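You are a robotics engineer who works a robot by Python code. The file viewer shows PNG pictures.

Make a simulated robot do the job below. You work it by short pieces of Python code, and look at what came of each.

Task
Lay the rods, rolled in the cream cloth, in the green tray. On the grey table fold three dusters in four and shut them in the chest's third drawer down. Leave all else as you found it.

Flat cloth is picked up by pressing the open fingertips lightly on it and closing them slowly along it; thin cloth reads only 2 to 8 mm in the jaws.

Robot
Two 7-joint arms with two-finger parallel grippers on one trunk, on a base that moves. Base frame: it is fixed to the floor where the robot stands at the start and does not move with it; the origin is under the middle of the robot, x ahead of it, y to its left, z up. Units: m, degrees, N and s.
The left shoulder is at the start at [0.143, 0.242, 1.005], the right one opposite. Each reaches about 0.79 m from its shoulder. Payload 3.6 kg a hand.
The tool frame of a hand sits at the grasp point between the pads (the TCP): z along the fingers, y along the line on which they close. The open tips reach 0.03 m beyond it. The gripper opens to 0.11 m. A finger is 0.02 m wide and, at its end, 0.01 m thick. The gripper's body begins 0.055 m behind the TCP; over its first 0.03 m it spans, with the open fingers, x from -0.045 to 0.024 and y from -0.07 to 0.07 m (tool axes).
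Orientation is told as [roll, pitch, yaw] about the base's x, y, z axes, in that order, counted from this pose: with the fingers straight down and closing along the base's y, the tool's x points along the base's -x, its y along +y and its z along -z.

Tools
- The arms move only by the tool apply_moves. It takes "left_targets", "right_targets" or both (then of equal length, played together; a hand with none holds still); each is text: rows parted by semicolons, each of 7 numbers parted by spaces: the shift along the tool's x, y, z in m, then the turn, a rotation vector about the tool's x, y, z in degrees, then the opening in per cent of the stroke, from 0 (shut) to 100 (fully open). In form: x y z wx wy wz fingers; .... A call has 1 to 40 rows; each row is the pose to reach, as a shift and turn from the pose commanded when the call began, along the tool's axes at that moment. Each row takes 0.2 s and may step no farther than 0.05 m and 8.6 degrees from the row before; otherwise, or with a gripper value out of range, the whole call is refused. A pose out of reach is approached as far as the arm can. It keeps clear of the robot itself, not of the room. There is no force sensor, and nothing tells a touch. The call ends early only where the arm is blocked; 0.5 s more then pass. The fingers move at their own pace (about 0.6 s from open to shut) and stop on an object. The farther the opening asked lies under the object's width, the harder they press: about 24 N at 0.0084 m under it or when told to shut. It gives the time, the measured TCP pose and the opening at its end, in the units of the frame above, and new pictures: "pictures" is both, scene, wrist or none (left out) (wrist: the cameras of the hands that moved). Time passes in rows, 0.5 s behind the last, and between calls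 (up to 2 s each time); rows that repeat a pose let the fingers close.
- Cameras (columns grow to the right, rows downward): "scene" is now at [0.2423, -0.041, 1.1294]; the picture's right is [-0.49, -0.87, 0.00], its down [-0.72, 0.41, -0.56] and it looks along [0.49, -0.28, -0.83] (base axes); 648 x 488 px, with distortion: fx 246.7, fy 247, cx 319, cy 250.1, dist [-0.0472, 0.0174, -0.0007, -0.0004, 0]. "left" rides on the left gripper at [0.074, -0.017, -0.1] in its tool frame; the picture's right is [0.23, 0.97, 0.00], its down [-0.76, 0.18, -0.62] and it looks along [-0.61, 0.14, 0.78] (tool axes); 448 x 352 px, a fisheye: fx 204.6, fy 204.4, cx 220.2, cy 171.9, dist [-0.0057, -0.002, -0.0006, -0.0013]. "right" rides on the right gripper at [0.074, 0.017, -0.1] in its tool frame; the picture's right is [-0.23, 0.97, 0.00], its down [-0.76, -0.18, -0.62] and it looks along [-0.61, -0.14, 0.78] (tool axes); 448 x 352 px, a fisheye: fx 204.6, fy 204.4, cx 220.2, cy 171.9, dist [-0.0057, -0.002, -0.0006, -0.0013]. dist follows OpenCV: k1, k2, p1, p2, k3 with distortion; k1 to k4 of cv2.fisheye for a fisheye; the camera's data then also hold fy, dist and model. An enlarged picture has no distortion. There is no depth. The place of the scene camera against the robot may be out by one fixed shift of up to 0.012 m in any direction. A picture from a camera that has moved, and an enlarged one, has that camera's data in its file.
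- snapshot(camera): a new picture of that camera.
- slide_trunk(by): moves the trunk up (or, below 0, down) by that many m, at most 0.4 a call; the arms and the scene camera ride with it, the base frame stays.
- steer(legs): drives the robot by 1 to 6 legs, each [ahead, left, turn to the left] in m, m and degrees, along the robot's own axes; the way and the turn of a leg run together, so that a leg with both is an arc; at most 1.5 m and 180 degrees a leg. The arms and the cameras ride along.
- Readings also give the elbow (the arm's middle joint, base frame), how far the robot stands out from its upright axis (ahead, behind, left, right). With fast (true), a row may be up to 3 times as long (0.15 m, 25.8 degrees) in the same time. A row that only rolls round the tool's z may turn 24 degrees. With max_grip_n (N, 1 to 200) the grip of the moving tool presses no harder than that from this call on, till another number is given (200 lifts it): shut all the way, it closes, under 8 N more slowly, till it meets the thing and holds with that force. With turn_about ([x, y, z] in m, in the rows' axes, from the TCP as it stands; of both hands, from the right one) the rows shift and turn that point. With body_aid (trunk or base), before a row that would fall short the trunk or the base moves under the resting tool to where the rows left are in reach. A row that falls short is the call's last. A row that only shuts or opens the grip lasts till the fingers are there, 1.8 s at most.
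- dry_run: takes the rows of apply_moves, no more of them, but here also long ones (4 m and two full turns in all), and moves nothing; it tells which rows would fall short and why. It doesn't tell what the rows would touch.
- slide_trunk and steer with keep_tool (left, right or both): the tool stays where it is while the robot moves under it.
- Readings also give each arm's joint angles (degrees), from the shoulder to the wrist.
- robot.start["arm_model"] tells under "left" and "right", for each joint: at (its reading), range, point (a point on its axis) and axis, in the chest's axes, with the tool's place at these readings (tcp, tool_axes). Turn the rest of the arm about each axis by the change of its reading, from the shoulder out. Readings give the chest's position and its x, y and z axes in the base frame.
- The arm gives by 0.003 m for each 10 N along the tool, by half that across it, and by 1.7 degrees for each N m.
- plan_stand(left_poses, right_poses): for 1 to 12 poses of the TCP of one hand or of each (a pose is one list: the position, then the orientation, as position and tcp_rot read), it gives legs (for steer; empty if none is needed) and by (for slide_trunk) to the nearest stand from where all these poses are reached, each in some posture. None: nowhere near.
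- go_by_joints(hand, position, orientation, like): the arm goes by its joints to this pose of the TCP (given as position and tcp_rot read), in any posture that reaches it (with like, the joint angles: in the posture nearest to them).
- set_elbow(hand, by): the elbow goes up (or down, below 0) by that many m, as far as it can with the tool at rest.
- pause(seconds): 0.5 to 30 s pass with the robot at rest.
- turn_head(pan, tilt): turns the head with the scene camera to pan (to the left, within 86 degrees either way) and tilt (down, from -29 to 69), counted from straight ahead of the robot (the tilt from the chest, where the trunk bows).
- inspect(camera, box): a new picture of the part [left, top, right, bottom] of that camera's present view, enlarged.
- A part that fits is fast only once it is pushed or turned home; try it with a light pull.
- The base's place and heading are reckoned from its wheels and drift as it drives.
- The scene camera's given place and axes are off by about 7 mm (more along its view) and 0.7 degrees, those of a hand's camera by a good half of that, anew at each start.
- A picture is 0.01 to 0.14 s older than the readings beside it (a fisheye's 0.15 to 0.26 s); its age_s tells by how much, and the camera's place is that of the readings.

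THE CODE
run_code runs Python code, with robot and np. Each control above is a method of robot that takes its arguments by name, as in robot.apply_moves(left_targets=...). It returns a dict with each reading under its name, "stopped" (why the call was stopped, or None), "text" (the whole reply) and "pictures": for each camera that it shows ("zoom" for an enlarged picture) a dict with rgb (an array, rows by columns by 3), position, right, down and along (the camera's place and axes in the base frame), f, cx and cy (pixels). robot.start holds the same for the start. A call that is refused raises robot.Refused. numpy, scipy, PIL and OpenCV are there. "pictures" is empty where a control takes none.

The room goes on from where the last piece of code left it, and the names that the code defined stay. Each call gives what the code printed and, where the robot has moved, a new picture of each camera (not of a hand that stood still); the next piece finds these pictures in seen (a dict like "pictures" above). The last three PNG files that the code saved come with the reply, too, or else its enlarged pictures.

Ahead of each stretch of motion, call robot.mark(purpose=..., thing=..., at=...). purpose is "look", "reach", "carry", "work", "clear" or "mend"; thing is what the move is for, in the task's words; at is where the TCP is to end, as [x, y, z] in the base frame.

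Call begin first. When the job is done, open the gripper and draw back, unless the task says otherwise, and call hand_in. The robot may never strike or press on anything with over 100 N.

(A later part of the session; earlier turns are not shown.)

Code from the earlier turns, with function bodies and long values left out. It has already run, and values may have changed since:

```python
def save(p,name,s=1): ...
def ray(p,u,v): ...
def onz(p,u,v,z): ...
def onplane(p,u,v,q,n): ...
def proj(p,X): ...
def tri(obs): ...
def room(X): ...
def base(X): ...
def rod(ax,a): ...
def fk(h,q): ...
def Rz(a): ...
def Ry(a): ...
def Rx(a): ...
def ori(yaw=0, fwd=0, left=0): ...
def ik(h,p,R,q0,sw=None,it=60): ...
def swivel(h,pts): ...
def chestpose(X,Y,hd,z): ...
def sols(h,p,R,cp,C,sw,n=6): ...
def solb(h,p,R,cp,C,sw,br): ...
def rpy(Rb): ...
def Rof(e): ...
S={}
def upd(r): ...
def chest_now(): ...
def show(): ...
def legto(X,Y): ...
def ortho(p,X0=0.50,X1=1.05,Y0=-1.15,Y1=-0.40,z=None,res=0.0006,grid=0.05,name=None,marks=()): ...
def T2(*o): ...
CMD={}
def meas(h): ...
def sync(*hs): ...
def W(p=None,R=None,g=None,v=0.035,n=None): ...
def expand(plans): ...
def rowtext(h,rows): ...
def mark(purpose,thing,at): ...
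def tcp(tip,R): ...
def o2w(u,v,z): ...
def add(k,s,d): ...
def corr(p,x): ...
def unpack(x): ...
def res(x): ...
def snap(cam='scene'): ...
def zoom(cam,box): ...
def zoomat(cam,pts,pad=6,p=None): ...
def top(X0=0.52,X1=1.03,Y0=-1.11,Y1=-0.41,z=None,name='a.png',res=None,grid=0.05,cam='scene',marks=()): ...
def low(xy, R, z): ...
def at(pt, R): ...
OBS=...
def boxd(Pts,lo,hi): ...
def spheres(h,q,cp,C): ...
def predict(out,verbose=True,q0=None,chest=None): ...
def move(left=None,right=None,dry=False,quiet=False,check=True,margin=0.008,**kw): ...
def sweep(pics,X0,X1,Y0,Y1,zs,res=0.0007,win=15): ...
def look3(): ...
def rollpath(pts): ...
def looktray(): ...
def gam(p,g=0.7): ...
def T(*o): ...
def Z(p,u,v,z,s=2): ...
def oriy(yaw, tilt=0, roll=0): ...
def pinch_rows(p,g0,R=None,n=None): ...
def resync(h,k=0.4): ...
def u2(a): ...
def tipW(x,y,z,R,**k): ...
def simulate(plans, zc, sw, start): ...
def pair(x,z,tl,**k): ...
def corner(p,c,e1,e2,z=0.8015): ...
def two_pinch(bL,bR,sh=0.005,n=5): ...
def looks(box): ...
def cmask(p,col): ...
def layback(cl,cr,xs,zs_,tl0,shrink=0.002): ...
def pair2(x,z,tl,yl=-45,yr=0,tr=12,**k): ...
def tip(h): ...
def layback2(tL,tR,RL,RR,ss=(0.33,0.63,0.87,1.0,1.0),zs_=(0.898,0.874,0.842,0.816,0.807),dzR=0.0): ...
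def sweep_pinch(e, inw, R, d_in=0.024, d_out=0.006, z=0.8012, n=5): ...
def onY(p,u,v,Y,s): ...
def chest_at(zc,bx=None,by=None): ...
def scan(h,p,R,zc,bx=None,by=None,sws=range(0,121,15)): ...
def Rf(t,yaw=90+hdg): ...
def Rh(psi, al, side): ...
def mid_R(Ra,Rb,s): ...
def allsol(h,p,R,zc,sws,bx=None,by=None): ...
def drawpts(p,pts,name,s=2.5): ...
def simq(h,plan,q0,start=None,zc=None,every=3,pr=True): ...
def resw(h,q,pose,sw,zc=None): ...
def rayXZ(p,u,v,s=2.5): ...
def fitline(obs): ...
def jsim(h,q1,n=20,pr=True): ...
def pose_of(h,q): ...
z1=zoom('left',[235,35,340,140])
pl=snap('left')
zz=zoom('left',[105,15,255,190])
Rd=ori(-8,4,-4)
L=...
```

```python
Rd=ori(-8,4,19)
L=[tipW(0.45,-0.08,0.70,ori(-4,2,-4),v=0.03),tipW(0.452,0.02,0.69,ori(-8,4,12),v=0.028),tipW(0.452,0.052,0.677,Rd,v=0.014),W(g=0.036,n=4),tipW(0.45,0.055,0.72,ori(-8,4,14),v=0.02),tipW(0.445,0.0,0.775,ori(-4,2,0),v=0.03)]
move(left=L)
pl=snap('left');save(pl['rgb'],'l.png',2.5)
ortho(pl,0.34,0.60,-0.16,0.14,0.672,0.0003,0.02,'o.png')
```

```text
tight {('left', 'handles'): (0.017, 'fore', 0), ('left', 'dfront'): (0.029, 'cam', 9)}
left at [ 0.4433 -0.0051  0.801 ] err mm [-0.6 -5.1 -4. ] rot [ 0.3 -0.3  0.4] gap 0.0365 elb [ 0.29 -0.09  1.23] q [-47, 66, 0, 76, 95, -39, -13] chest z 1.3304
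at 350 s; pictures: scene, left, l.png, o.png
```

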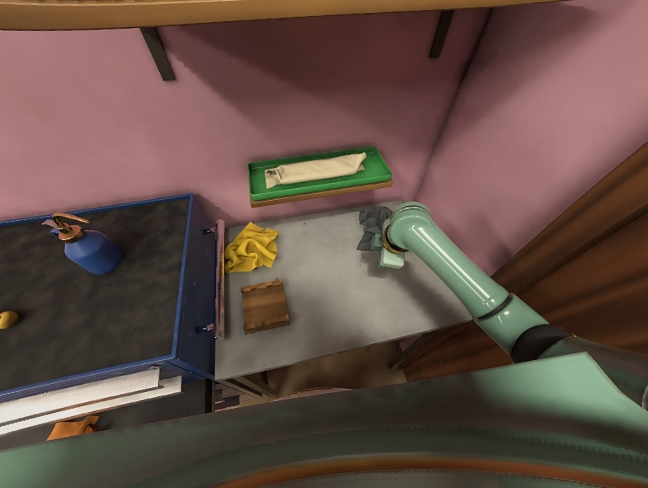

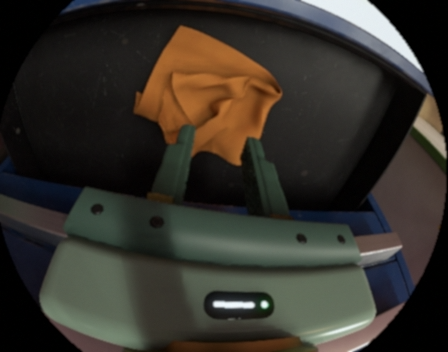

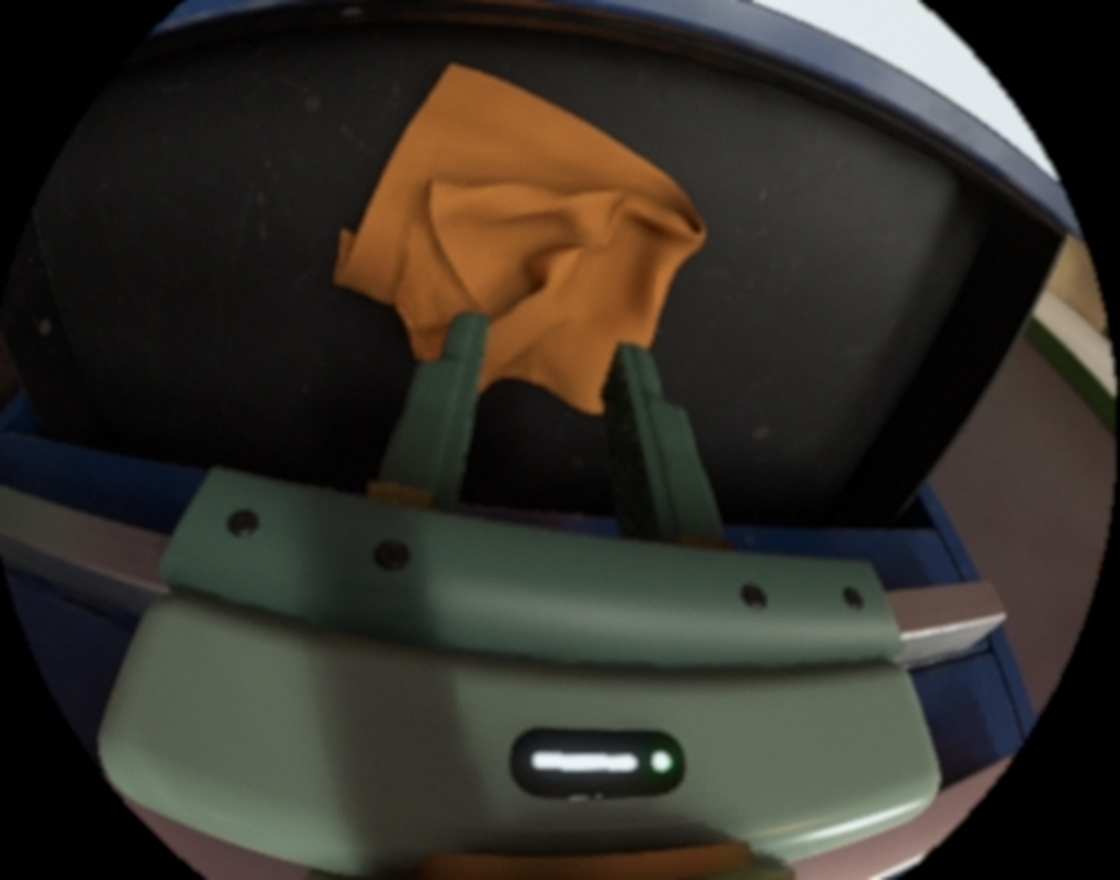

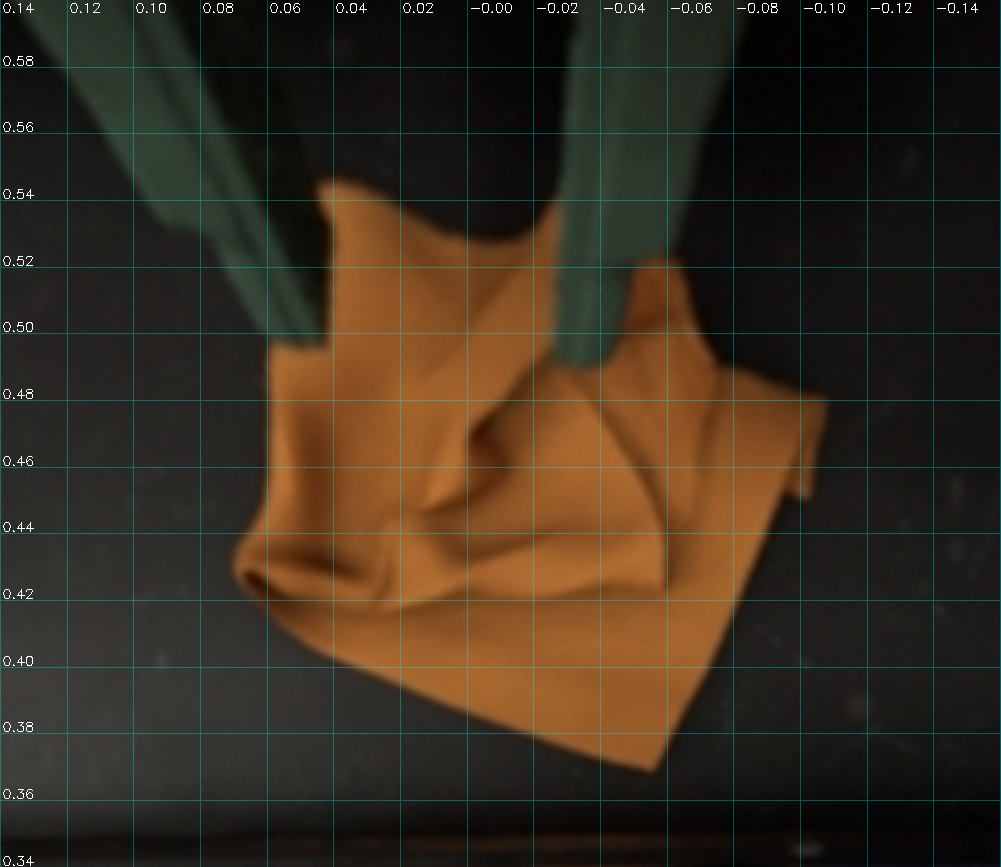

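```python
zz=zoom('left',[125,20,290,185]);save(gam(zz,0.8),'l.png',2.5)
zs=zoom('scene',[30,400,130,460]);save(zs['rgb'],'z.png',1.5)
```

```text
at 350 s; pictures: l.png, z.png
```

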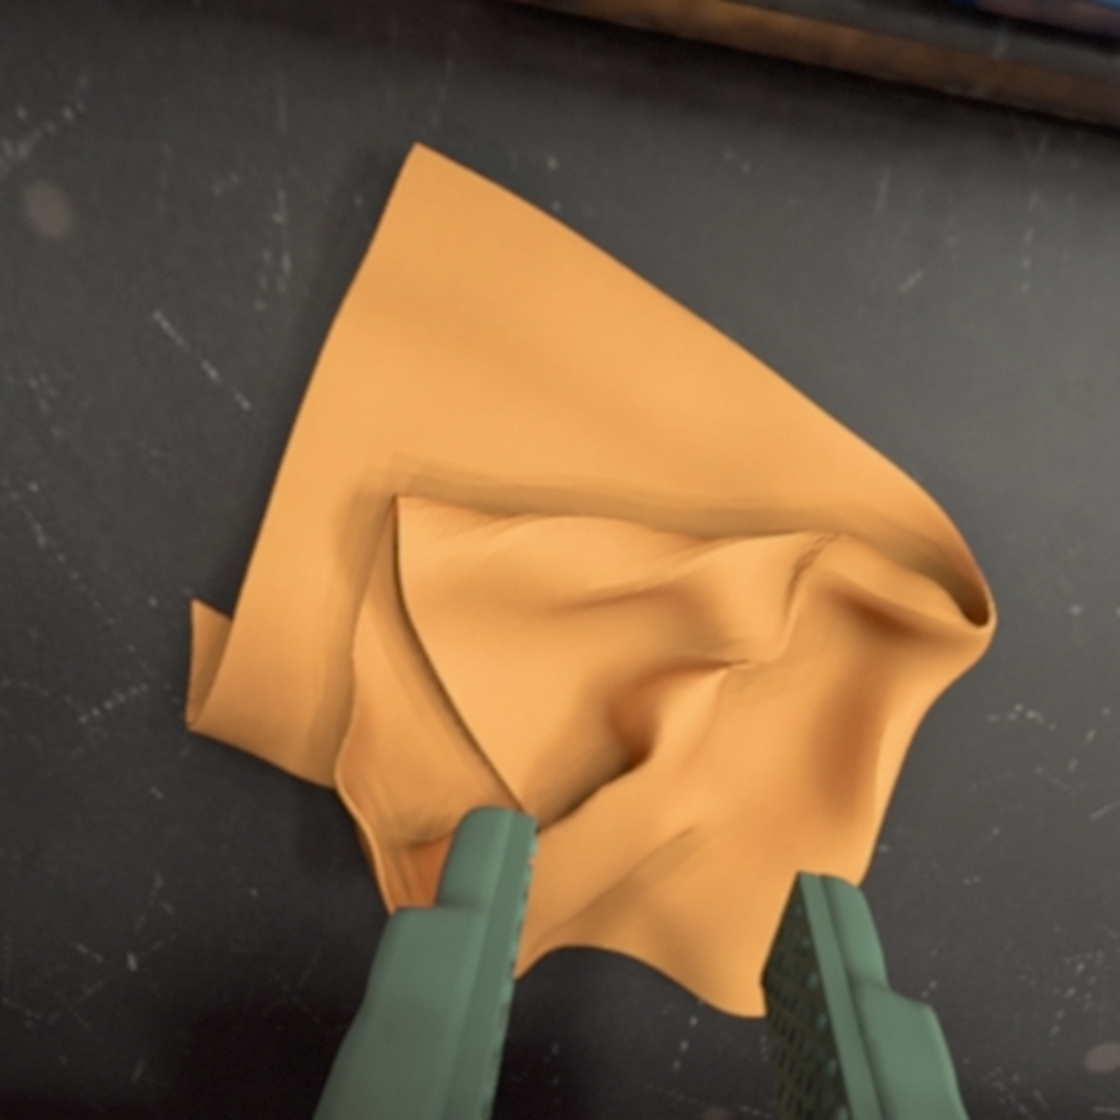

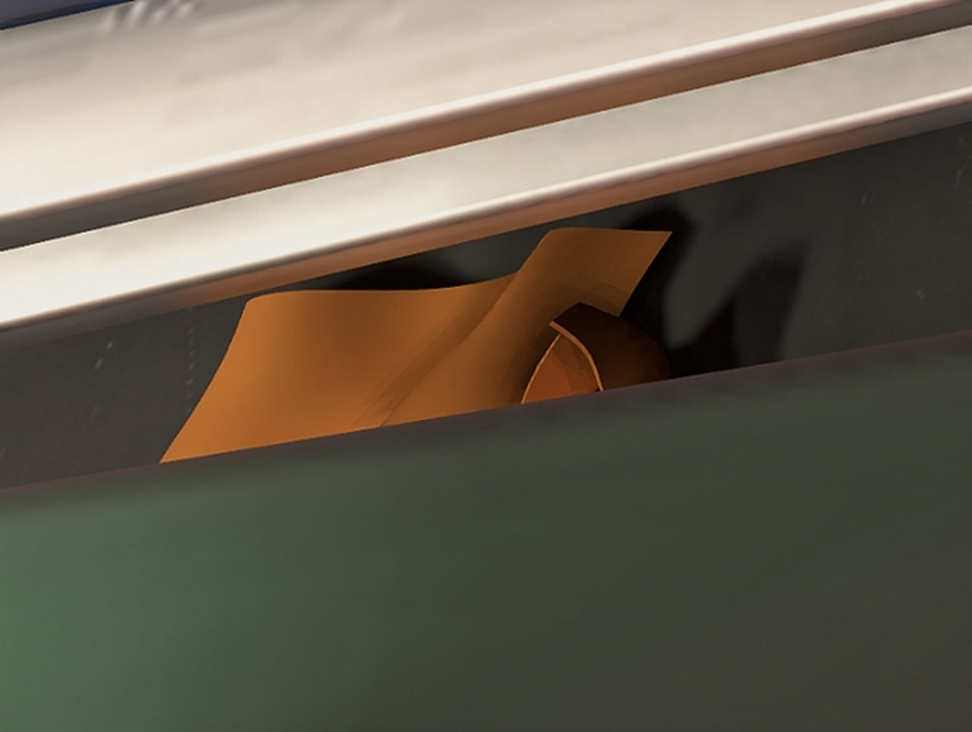

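```python
for nm,uv in dict(C=(671,232),Ce1=(560,228),Ce2=(622,315),spine=(250,297)).items(): print(nm,Z(zs,*uv,0.6645,1.5).round(3))
for zz_ in(0.675,0.685,0.695): print('D',zz_,Z(zs,552,322,zz_,1.5).round(3),Z(zs,580,303,zz_,1.5).round(3),Z(zs,668,370,zz_,1.5).round(3))
print(T((zs,250,297,1.5),(zz,762,1016,2.5)))
ortho(zs,0.46,0.60,-0.11,0.07,0.665,0.0002,0.02,'o.png')
```

```text
C [ 0.531 -0.046  0.664]
Ce1 [ 0.538 -0.016  0.664]
Ce2 [ 0.514 -0.039  0.664]
spine [0.539 0.061 0.664]
D 0.675 [ 0.515 -0.029  0.675] [ 0.518 -0.035  0.675] [ 0.497 -0.063  0.675]
D 0.685 [ 0.513 -0.037  0.685] [ 0.516 -0.043  0.685] [ 0.496 -0.07   0.685]
D 0.695 [ 0.512 -0.044  0.695] [ 0.515 -0.05   0.695] [ 0.495 -0.077  0.695]
(array([0.5345, 0.0415, 0.6861]), [0.001, 0.001])
at 350 s; pictures: o.png
```

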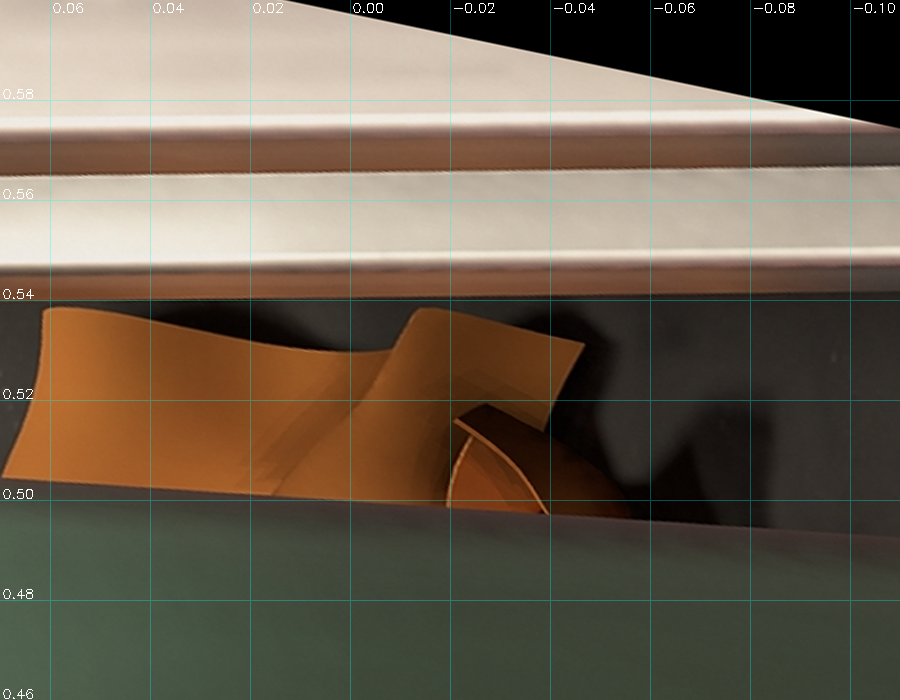

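```python
RDd=oriy(-8,20)
L=[tipW(0.485,-0.045,0.735,RDd,v=0.025),tipW(0.502,-0.053,0.708,RDd,v=0.02)]
move(left=L+[tipW(0.506,-0.053,0.676,RDd)],dry=True)
mark('mend','orange duster',tcp([0.506,-0.053,0.676],RDd))
move(left=L,margin=0.004)
z2=zoom('left',[130,50,290,200]);save(gam(z2,0.7),'l.png',2.5)
```

```text
pred left 6 rows bad [] elbow [ 0.25 -0.16  1.11] [ 0.29 -0.09  1.21] q [-46, 42, -1, 53, 95, -35, -54] [-22, 62, 4, 75, 101, -29, -20]
  tight {('left', 'handles'): (0.007, 'hand', 5), ('left', 'dfront'): (0.017, 'cam', 5)}
  every row is in reach
  tight {('left', 'handles'): (0.011, 'hand', 4)}
left at [ 0.4905 -0.0536  0.7364] err mm [-1.4 -2.   0.2] rot [-0.1 -0.6  0.3] gap 0.0365 elb [ 0.27 -0.14  1.14] q [-31, 47, 0, 65, 97, -30, -44] chest z 1.3317
at 352 s; pictures: scene, left, l.png
```

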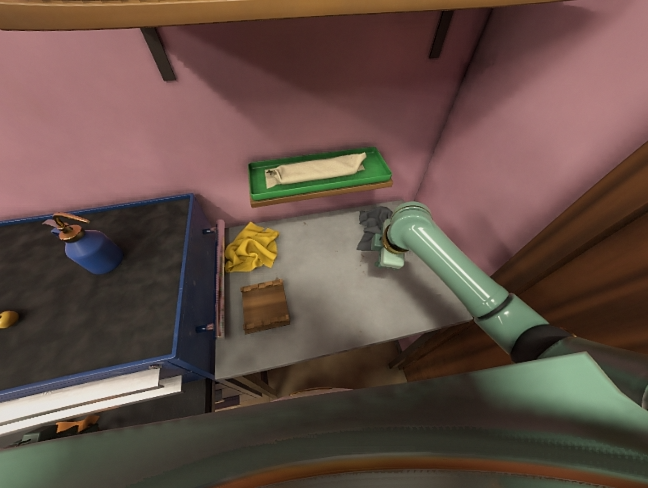

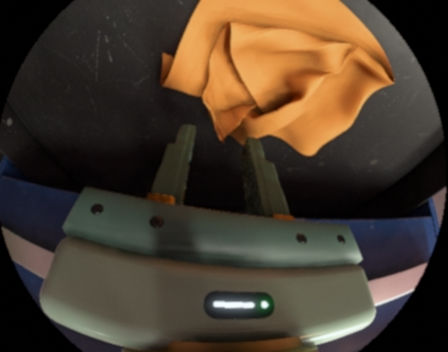

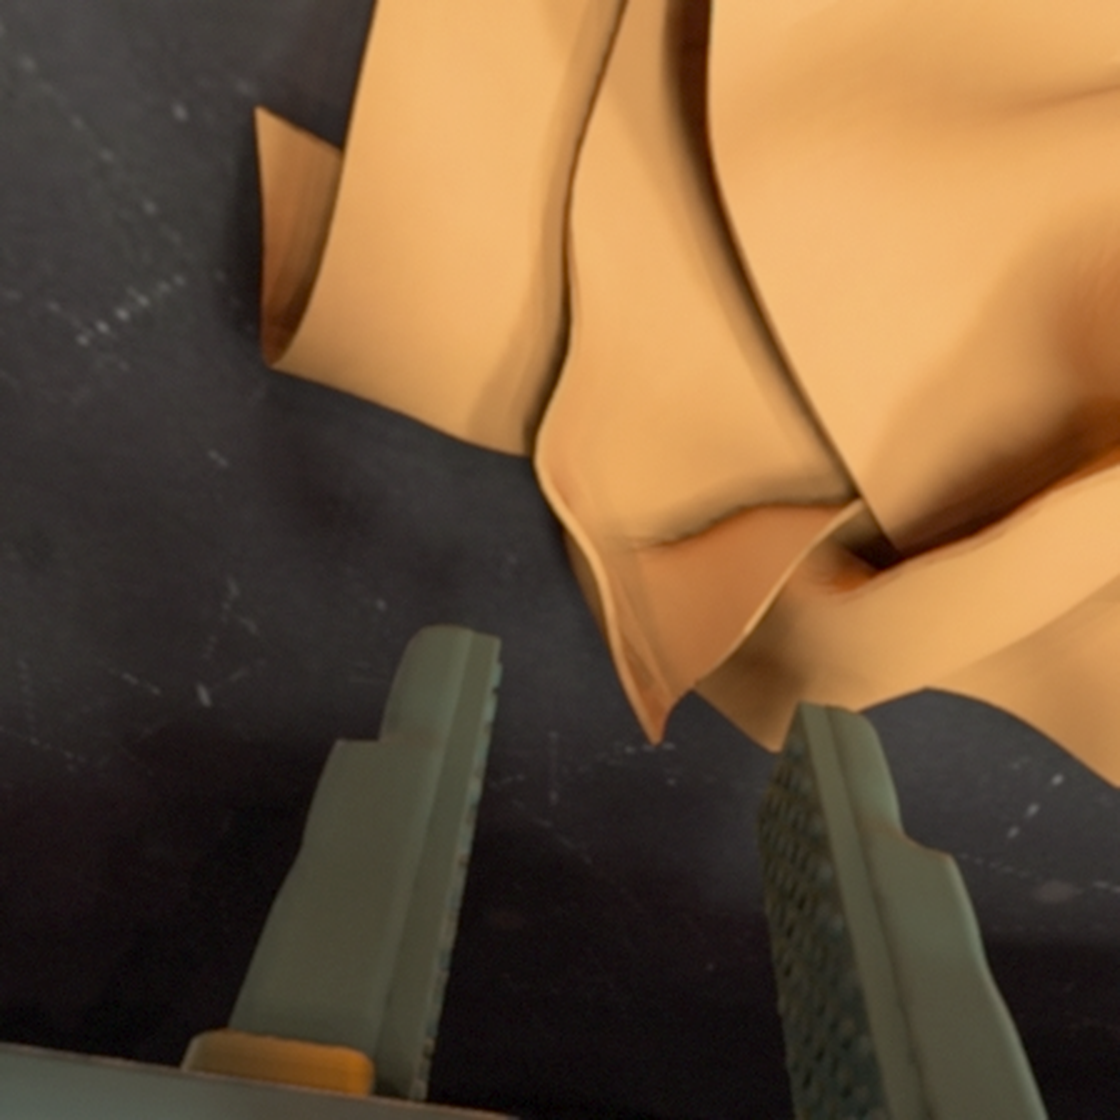

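```python
print(T((zs,552,322,1.5),(z2,657,742,2.5)),T((zs,560,228,1.5),(z2,778,750,2.5)),T((zz,336,785,2.5),(z2,535,457,2.5)))
Dt=T((zs,552,322,1.5),(z2,657,742,2.5))[0]
print(proj(z2,[base(Dt)])*2.5, tip('left'))
```

```text
(array([ 0.5104, -0.0508,  0.7027]), [0.0004, 0.0004]) (array([ 0.5354, -0.0296,  0.6815]), [0.0004, 0.0004]) (array([ 0.4861, -0.0714,  0.6781]), [0.0008, 0.0008])
[[657.8264 743.2397]] [ 0.502 -0.053  0.708]
at 352 s; pictures: none, as the robot has not moved
```

```python
L=[tipW(0.506,-0.053,0.685,RDd,v=0.012),W(g=0.004,n=4),W(g=0.0,n=1),W(n=1)]
move(left=L,margin=0.004)
L=[tipW(0.475,-0.07,0.735,oriy(-8,12),v=0.022),tipW(0.445,-0.14,0.79,ori(-5,4),v=0.03),tipW(0.44,-0.25,0.83,ori(-8,2),v=0.035)]
Lg=[tipW(0.445,-0.36,0.85,ori(-20,2),v=0.035),tipW(0.47,-0.475,0.875,ori(-45,4),v=0.035)]
mark('mend','orange duster',[0.75,-0.72,0.9])
Q,bad,last=simq('left',L+Lg,S['left_joint angles'])
move(left=L,margin=0.004)
pl=snap('left');save(pl['rgb'],'l.png',2)
```

```text
tight {('left', 'handles'): (0.007, 'hand', 7), ('left', 'dfront'): (0.024, 'cam', 7)}
left at [ 0.4959 -0.0559  0.711 ] err mm [ 0.  -4.3 -2.2] rot [-0.1 -0.3  0.3] gap 0.0023 elb [ 0.28 -0.16  1.11] q [-24, 43, -1, 57, 99, -32, -51] chest z 1.3311
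   0 [-30  49  -4  65  93 -30 -38] [ 0.28 -0.14  1.14] 105 True
   3 [-46  60  -3  87  70 -31   2] [ 0.27 -0.1   1.2 ] 120 True
   6 [-58  60   6 107  58 -47  28] [ 0.25 -0.1   1.23] 118 True
   9 [-56  56   3 123  50 -65  45] [ 0.23 -0.11  1.21] 107 True
   12 [-45  50 -10 133  46 -84  54] [ 0.23 -0.13  1.17] 86 True
   15 [ -31   40  -26  138   45 -106   56] [ 0.25 -0.18  1.11] 43 True
   18 [ -18   26  -41  137   47 -127   51] [ 0.27 -0.25  1.05] 12 True
  tight {('left', 'handles'): (0.011, 'hand', 0)}
left at [ 0.4399 -0.2533  0.8587] err mm [ 1.  -3.3 -1.3] rot [-0.  -0.3  0.2] gap 0.0023 elb [ 0.22 -0.13  1.2 ] q [-53, 51, 1, 128, 49, -74, 48] chest z 1.3312
at 363 s; pictures: scene, left, l.png
```

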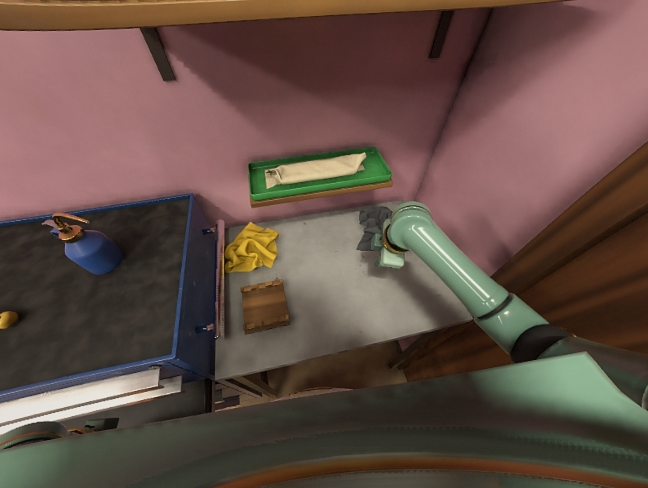

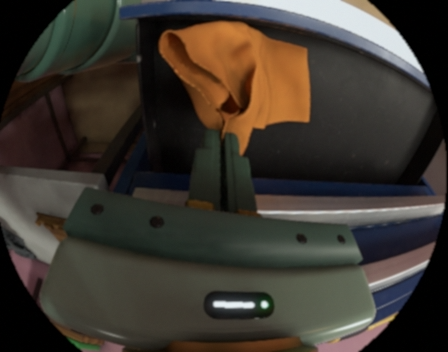

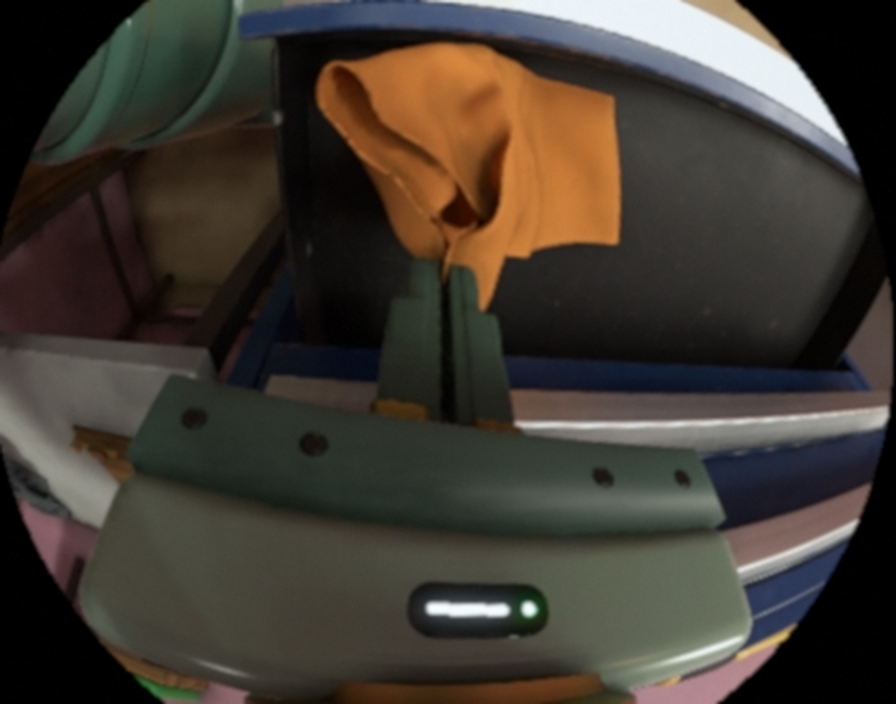

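```python
Lg=[tipW(0.445,-0.36,0.85,ori(-20,2),v=0.035),tipW(0.47,-0.475,0.885,ori(-45,4),v=0.035),tipW(0.54,-0.58,0.94,ori(-75,2),v=0.035),tipW(0.575,-0.68,0.93,ori(-100,4,-8),v=0.035),tipW(0.66,-0.72,0.885,ori(-125,10,-10),v=0.03),tipW(0.74,-0.72,0.865,ori(-140,18,-10),v=0.03)]
Rr=[W(),tipW(0.70,-0.90,0.90,ori(90,14,-4),v=0.03),tipW(0.66,-0.92,0.91,ori(110,10,-8),v=0.03)]
move(left=Lg,right=Rr,dry=True)
```

```text
pred left 23 rows bad [10] elbow [ 0.22 -0.48  1.02] [ 0.54 -0.13  1.18] q [-50, -16, -64, 73, 45, -164, -46] [38, 50, -3, 139, 61, -79, 55]
 pred right 23 rows bad [] elbow [ 0.39 -1.05  1.06] [ 0.41 -0.99  1.1 ] q [16, 25, -34, 101, 54, -120, -33] [18, 41, -29, 116, 70, -103, -11]
  tight {('right', 'door'): (0.003, 'upper', 11)}
  left hand would fall short: row 10, 11, 12, 13, 14, 15, 16 (row 10: the arm would meet the robot's body; short by 0.032 m and 7.0 degrees; another posture of the arm reaches the last pose; with body_aid the robot looks for a place from which the rows are in reach)
at 363 s; pictures: scene
```

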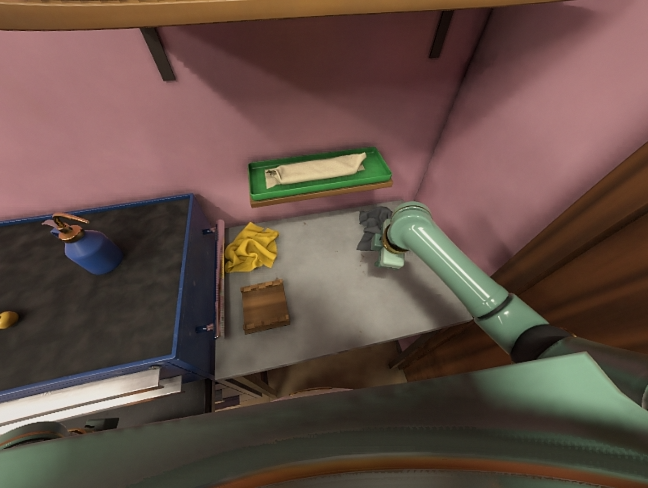

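```python
Lg=[tipW(0.445,-0.36,0.845,ori(-20,2),v=0.035),tipW(0.47,-0.475,0.865,ori(-44,4),v=0.035)]
move(left=Lg)
r=upd(robot.set_elbow(hand='left',by=float(1.085-S['left_elbow'][2])));sync('left');CMD['left'][2]=0.0
r=upd(robot.set_elbow(hand='right',by=-0.028));sync('right');show()
Lg=[tipW(0.56,-0.585,0.875,ori(-75,2),v=0.035),tipW(0.60,-0.68,0.885,ori(-100,4,-8),v=0.035),tipW(0.67,-0.715,0.87,ori(-122,10,-10),v=0.03),tipW(0.75,-0.715,0.86,ori(-138,18,-10),v=0.03)]
Rr=[tipW(0.70,-0.90,0.895,ori(90,14,-4),v=0.03),tipW(0.67,-0.92,0.90,ori(110,12,-8),v=0.03)]
move(left=Lg,right=Rr,dry=True)
pl=snap('left');save(pl['rgb'],'l.png',2)
```

```text
tight {('left', 'handles'): (0.027, 'hand', 5)}
left at [ 0.4702 -0.4768  0.8926] err mm [ 2.3 -1.8 -2.3] rot [-0.1 -0.5  0.3] gap 0.0023 elb [ 0.26 -0.26  1.05] q [-19, 24, -39, 134, 43, -123, 47] chest z 1.3312
t 367.2 stop None base [ 0.2955 -0.6162] -3.7 chest [ 0.3131 -0.6146  1.3312] out [0.491, 0.311, 0.498, 0.364]
  left [ 0.4703 -0.4768  0.8921] z [ 0.08 -0.   -1.  ] y [0.69 0.72 0.05] gap 0.0023 elb [ 0.399 -0.192  1.079] q [10.0, 41.0, -71.0, 134.0, 54.0, -116.0, 75.0] sw 43
  right [ 0.7311 -0.8651  0.9111] z [ 0.31 -0.   -0.95] y [-0.89  0.34 -0.29] gap 0.0338 elb [ 0.395 -0.924  1.036] q [13.0, 12.0, -14.0, 101.0, 46.0, -109.0, -22.0] sw 18
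 pred left 15 rows bad [] elbow [ 0.42 -0.41  1.06] [ 0.57 -0.21  1.12] q [14, 1, -79, 71, 54, -127, -37] [49, 37, -71, 131, 74, -82, 71]
 pred right 15 rows bad [] elbow [ 0.36 -0.99  1.03] [ 0.39 -0.93  1.05] q [8, 14, -19, 102, 48, -123, -46] [12, 27, -15, 114, 59, -111, -25]
  every row is in reach
at 367 s; pictures: scene, left, l.png
```

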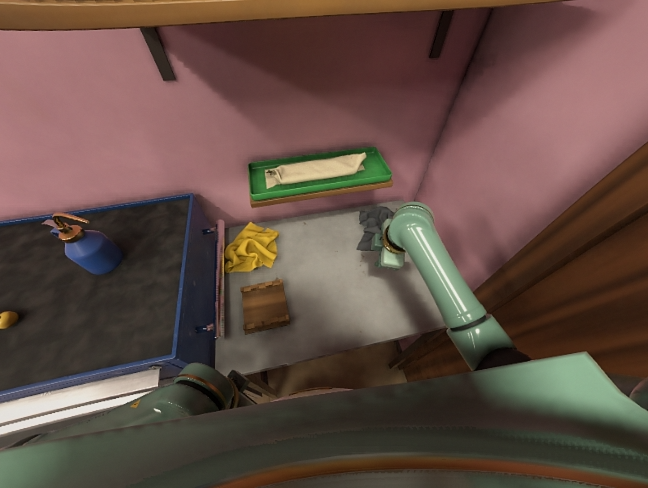

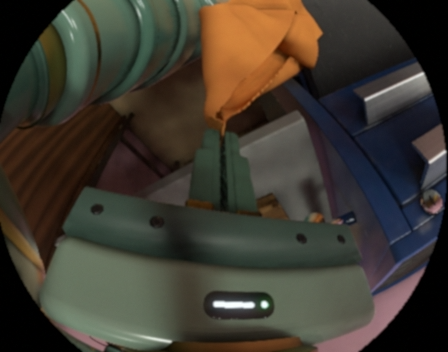

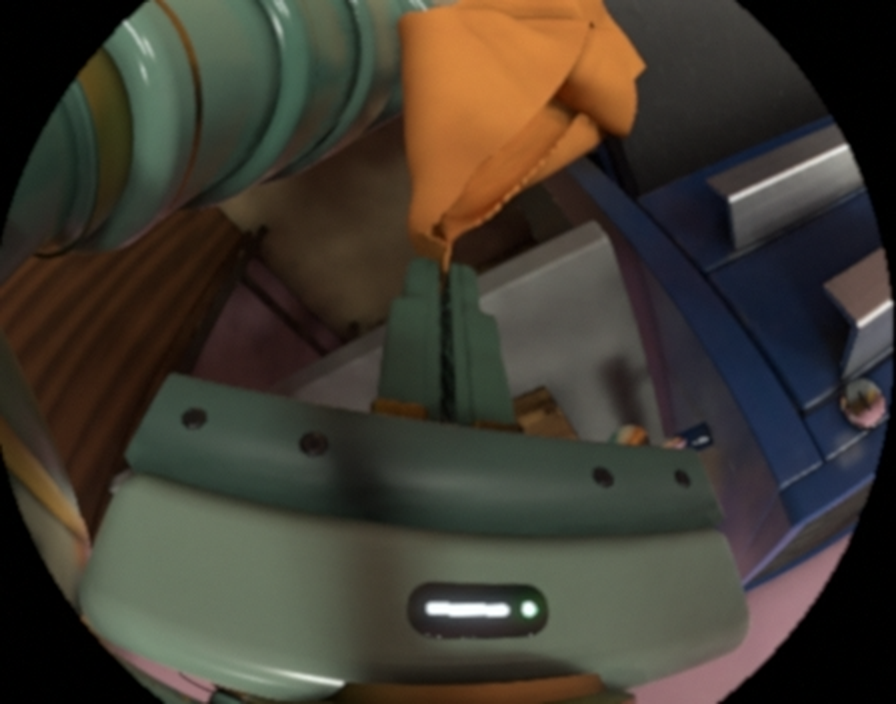

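```python
Lg=[tipW(0.555,-0.585,0.875,ori(-55,2),v=0.035),tipW(0.585,-0.69,0.885,ori(-55,4,-8),v=0.035),tipW(0.67,-0.725,0.865,ori(-35,10,-10),v=0.03),tipW(0.78,-0.72,0.85,ori(-20,20,-10),v=0.03)]
move(left=Lg,right=Rr,dry=True)
move(left=Lg,right=Rr)
ps=top(0.45,0.95,-1.0,-0.5,0.803,'top.png')
pr=snap('right');save(pr['rgb'],'r.png',2)
pl=snap('left');save(pl['rgb'],'l.png',2)
```

```text
pred left 16 rows bad [] elbow [ 0.42 -0.45  1.05] [ 0.54 -0.22  1.1 ] q [13, -7, -70, 61, 40, -130, 62] [40, 35, -61, 130, 73, -81, 75]
 pred right 16 rows bad [] elbow [ 0.36 -0.99  1.04] [ 0.39 -0.93  1.05] q [8, 14, -19, 103, 48, -123, -46] [12, 27, -15, 114, 59, -112, -25]
  every row is in reach
left at [ 0.7679 -0.7171  0.879 ] err mm [-1.9 -2.   1.2] rot [ 0.1  0.2 -0.2] gap 0.0023 elb [ 0.54 -0.45  1.1 ] q [40, -7, -60, 61, 39, -81, 65] chest z 1.3315
right at [ 0.6638 -0.9139  0.9281] err mm [ 0.  2. -1.] rot [-0.  -0.2 -0.4] gap 0.0338 elb [ 0.36 -0.99  1.05] q [8, 27, -19, 114, 59, -123, -46] chest z 1.3315
top.png X=0.950-v*0.000526 Y=-0.500-u*0.000526
at 373 s; pictures: scene, right, left, top.png, r.png, l.png
```

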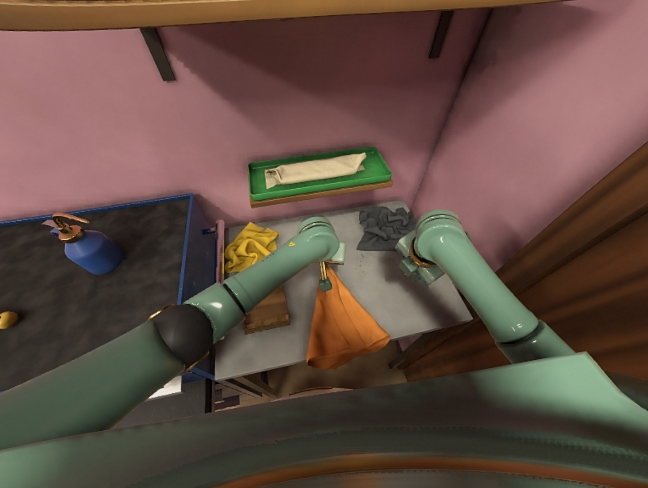

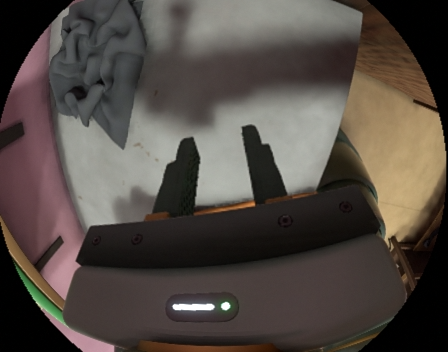

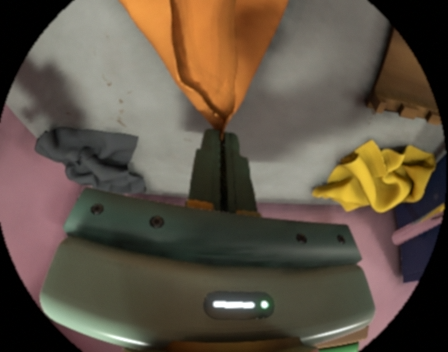

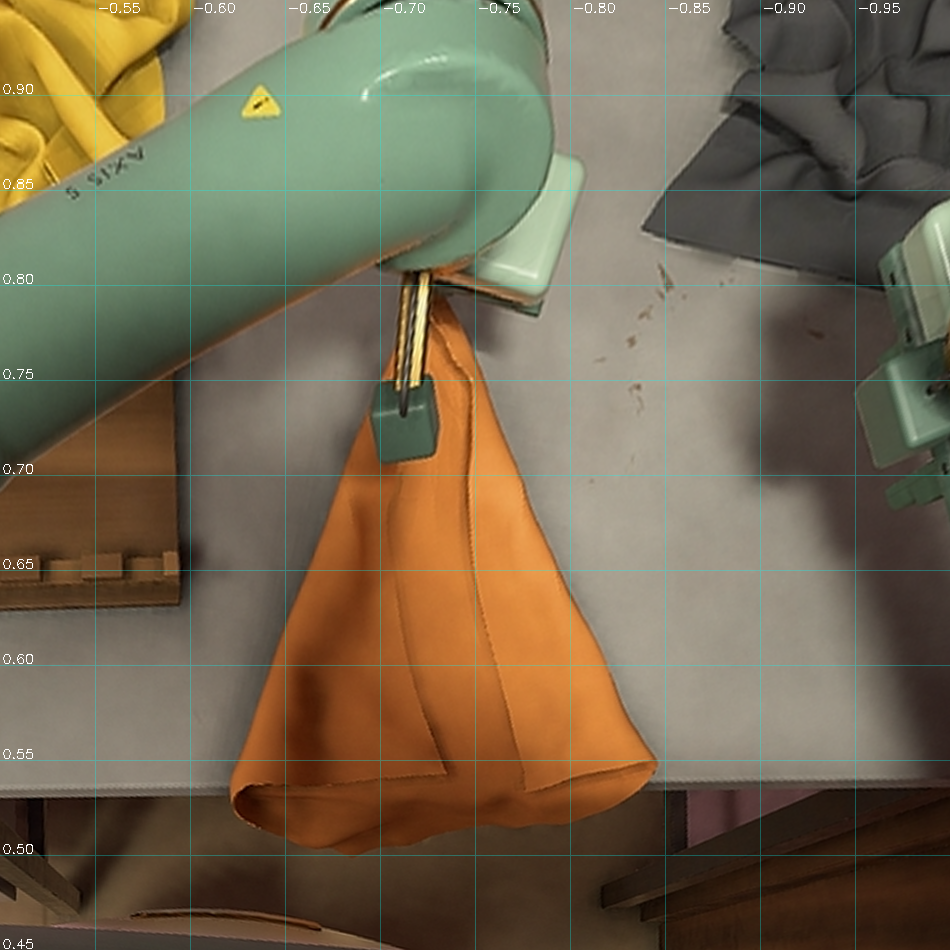

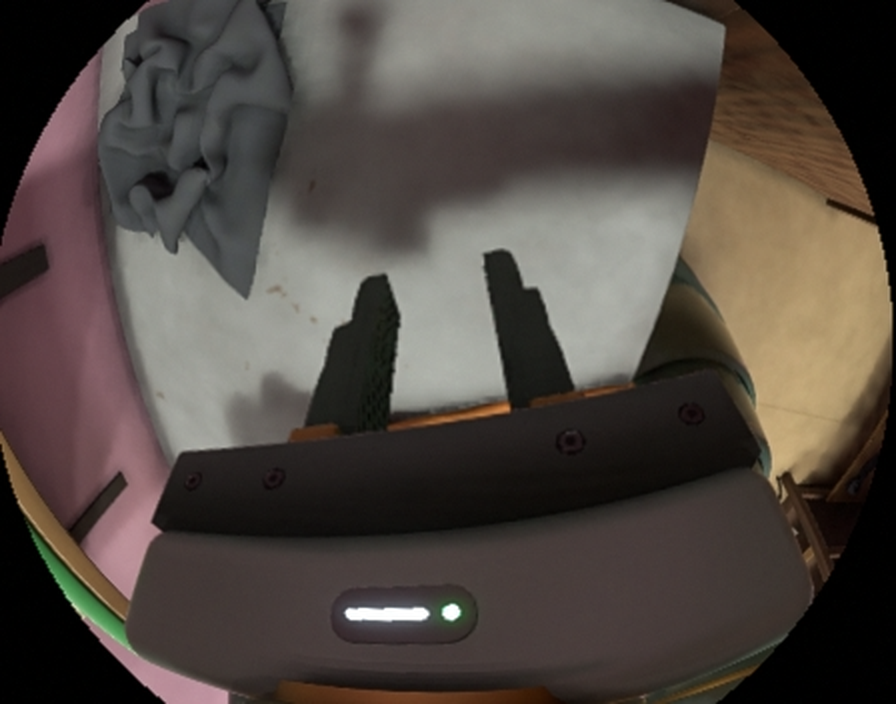

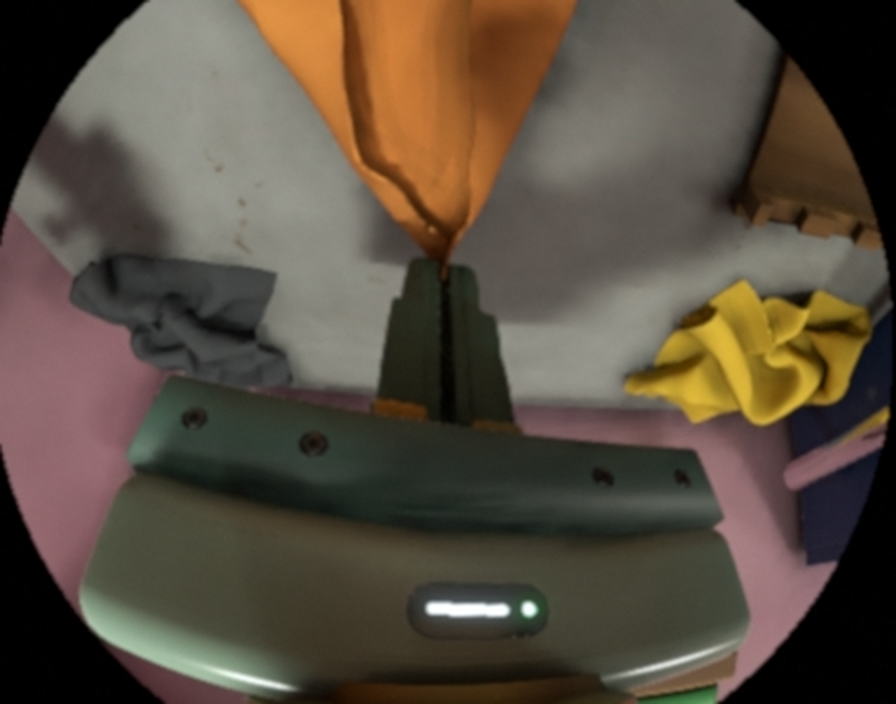

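```python
yc=-0.765;hw=0.118
for xh,tl in((0.64,25),(0.66,30),(0.66,38)):
    print(xh,tl)
    a,b=pair(xh,1.07,tl)
    allsol('left',a['p'],a['R'],1.33,(45,70,95));allsol('right',b['p'],b['R'],1.33,(0,20,40,60))
RR_=ori(-37,0)
L=[tipW(0.838,-0.705,0.845,ori(-22,26,-8),v=0.02)]
Rr=[tipW(0.635,-0.85,0.88,ori(30,4),v=0.035),tipW(0.62,-0.795,0.85,RR_,v=0.03,g=0.029)]
move(left=L,right=Rr,dry=True)
```

```text
0.64 25
  sw 70 [69, 8, -83, 122, 108, -151, 122] [0.63, -0.38, 1.2] can 0.097 torso 0.2
  sw 95 [90, 8, -100, 122, 100, -118, 114] [0.66, -0.38, 1.31] shelf2 0.042 torso 0.2
0.66 30
  sw 70 [68, 9, -84, 122, 101, -150, 119] [0.63, -0.38, 1.2] can 0.097 torso 0.2
  sw 95 [89, 8, -101, 122, 95, -120, 114] [0.66, -0.38, 1.3] shelf2 0.045 torso 0.2
  sw 20 [11, 19, -6, 143, 89, -160, 45] [0.38, -0.96, 1.04] door 0.097 torso 0.25
  sw 40 [15, 37, -16, 143, 85, -140, 47] [0.39, -1.04, 1.09] door 0.014 torso 0.3
  sw 60 [26, 53, -32, 143, 80, -121, 51] [0.4, -1.11, 1.16] door -0.049 torso 0.31
0.66 38
  sw 70 [66, 8, -88, 124, 98, -159, 128] [0.63, -0.38, 1.19] can 0.102 torso 0.18
  sw 95 [87, 6, -104, 124, 92, -129, 124] [0.66, -0.39, 1.29] shelf2 0.053 torso 0.18
 pred left 19 rows bad [] elbow [ 0.54 -0.47  1.1 ] [ 0.56 -0.45  1.12] q [41, -9, -63, 46, 34, -80, 59] [46, -7, -60, 59, 39, -68, 65]
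 pred right 19 rows bad [] elbow [ 0.34 -0.98  1.02] [ 0.36 -0.74  1.05] q [0, -23, -18, 107, 21, -139, -39] [7, 24, 4, 113, 59, -126, 68]
  every row is in reach
at 373 s; pictures: scene
```

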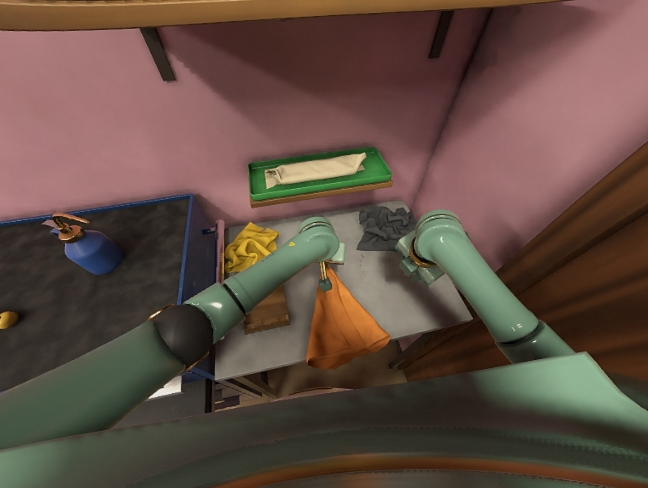

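```python
mark('mend','orange duster',[0.62,-0.795,0.83])
move(left=L,right=Rr)
pr=snap('right');save(pr['rgb'],'r.png',2.5)
ortho(pr,0.52,0.72,-0.90,-0.68,0.803,0.00025,0.02,'o.png',[tip('right')[:2]])
ps=top(0.45,0.95,-1.0,-0.5,0.803,'top.png')
```

```text
left at [ 0.8242 -0.703   0.8733] err mm [-0.6 -1.8  1.6] rot [-0.3  0.2 -0.2] gap 0.0023 elb [ 0.56 -0.47  1.12] q [46, -10, -62, 47, 34, -69, 58] chest z 1.3314
right at [ 0.6199 -0.795   0.8792] err mm [-0.1  0.  -0.8] rot [ 0.1  0.  -0.3] gap 0.0289 elb [ 0.34 -0.83  1.02] q [1, -4, -12, 107, 45, -134, 94] chest z 1.3314
top.png X=0.950-v*0.000526 Y=-0.500-u*0.000526
at 377 s; pictures: scene, right, left, r.png, o.png, top.png
```

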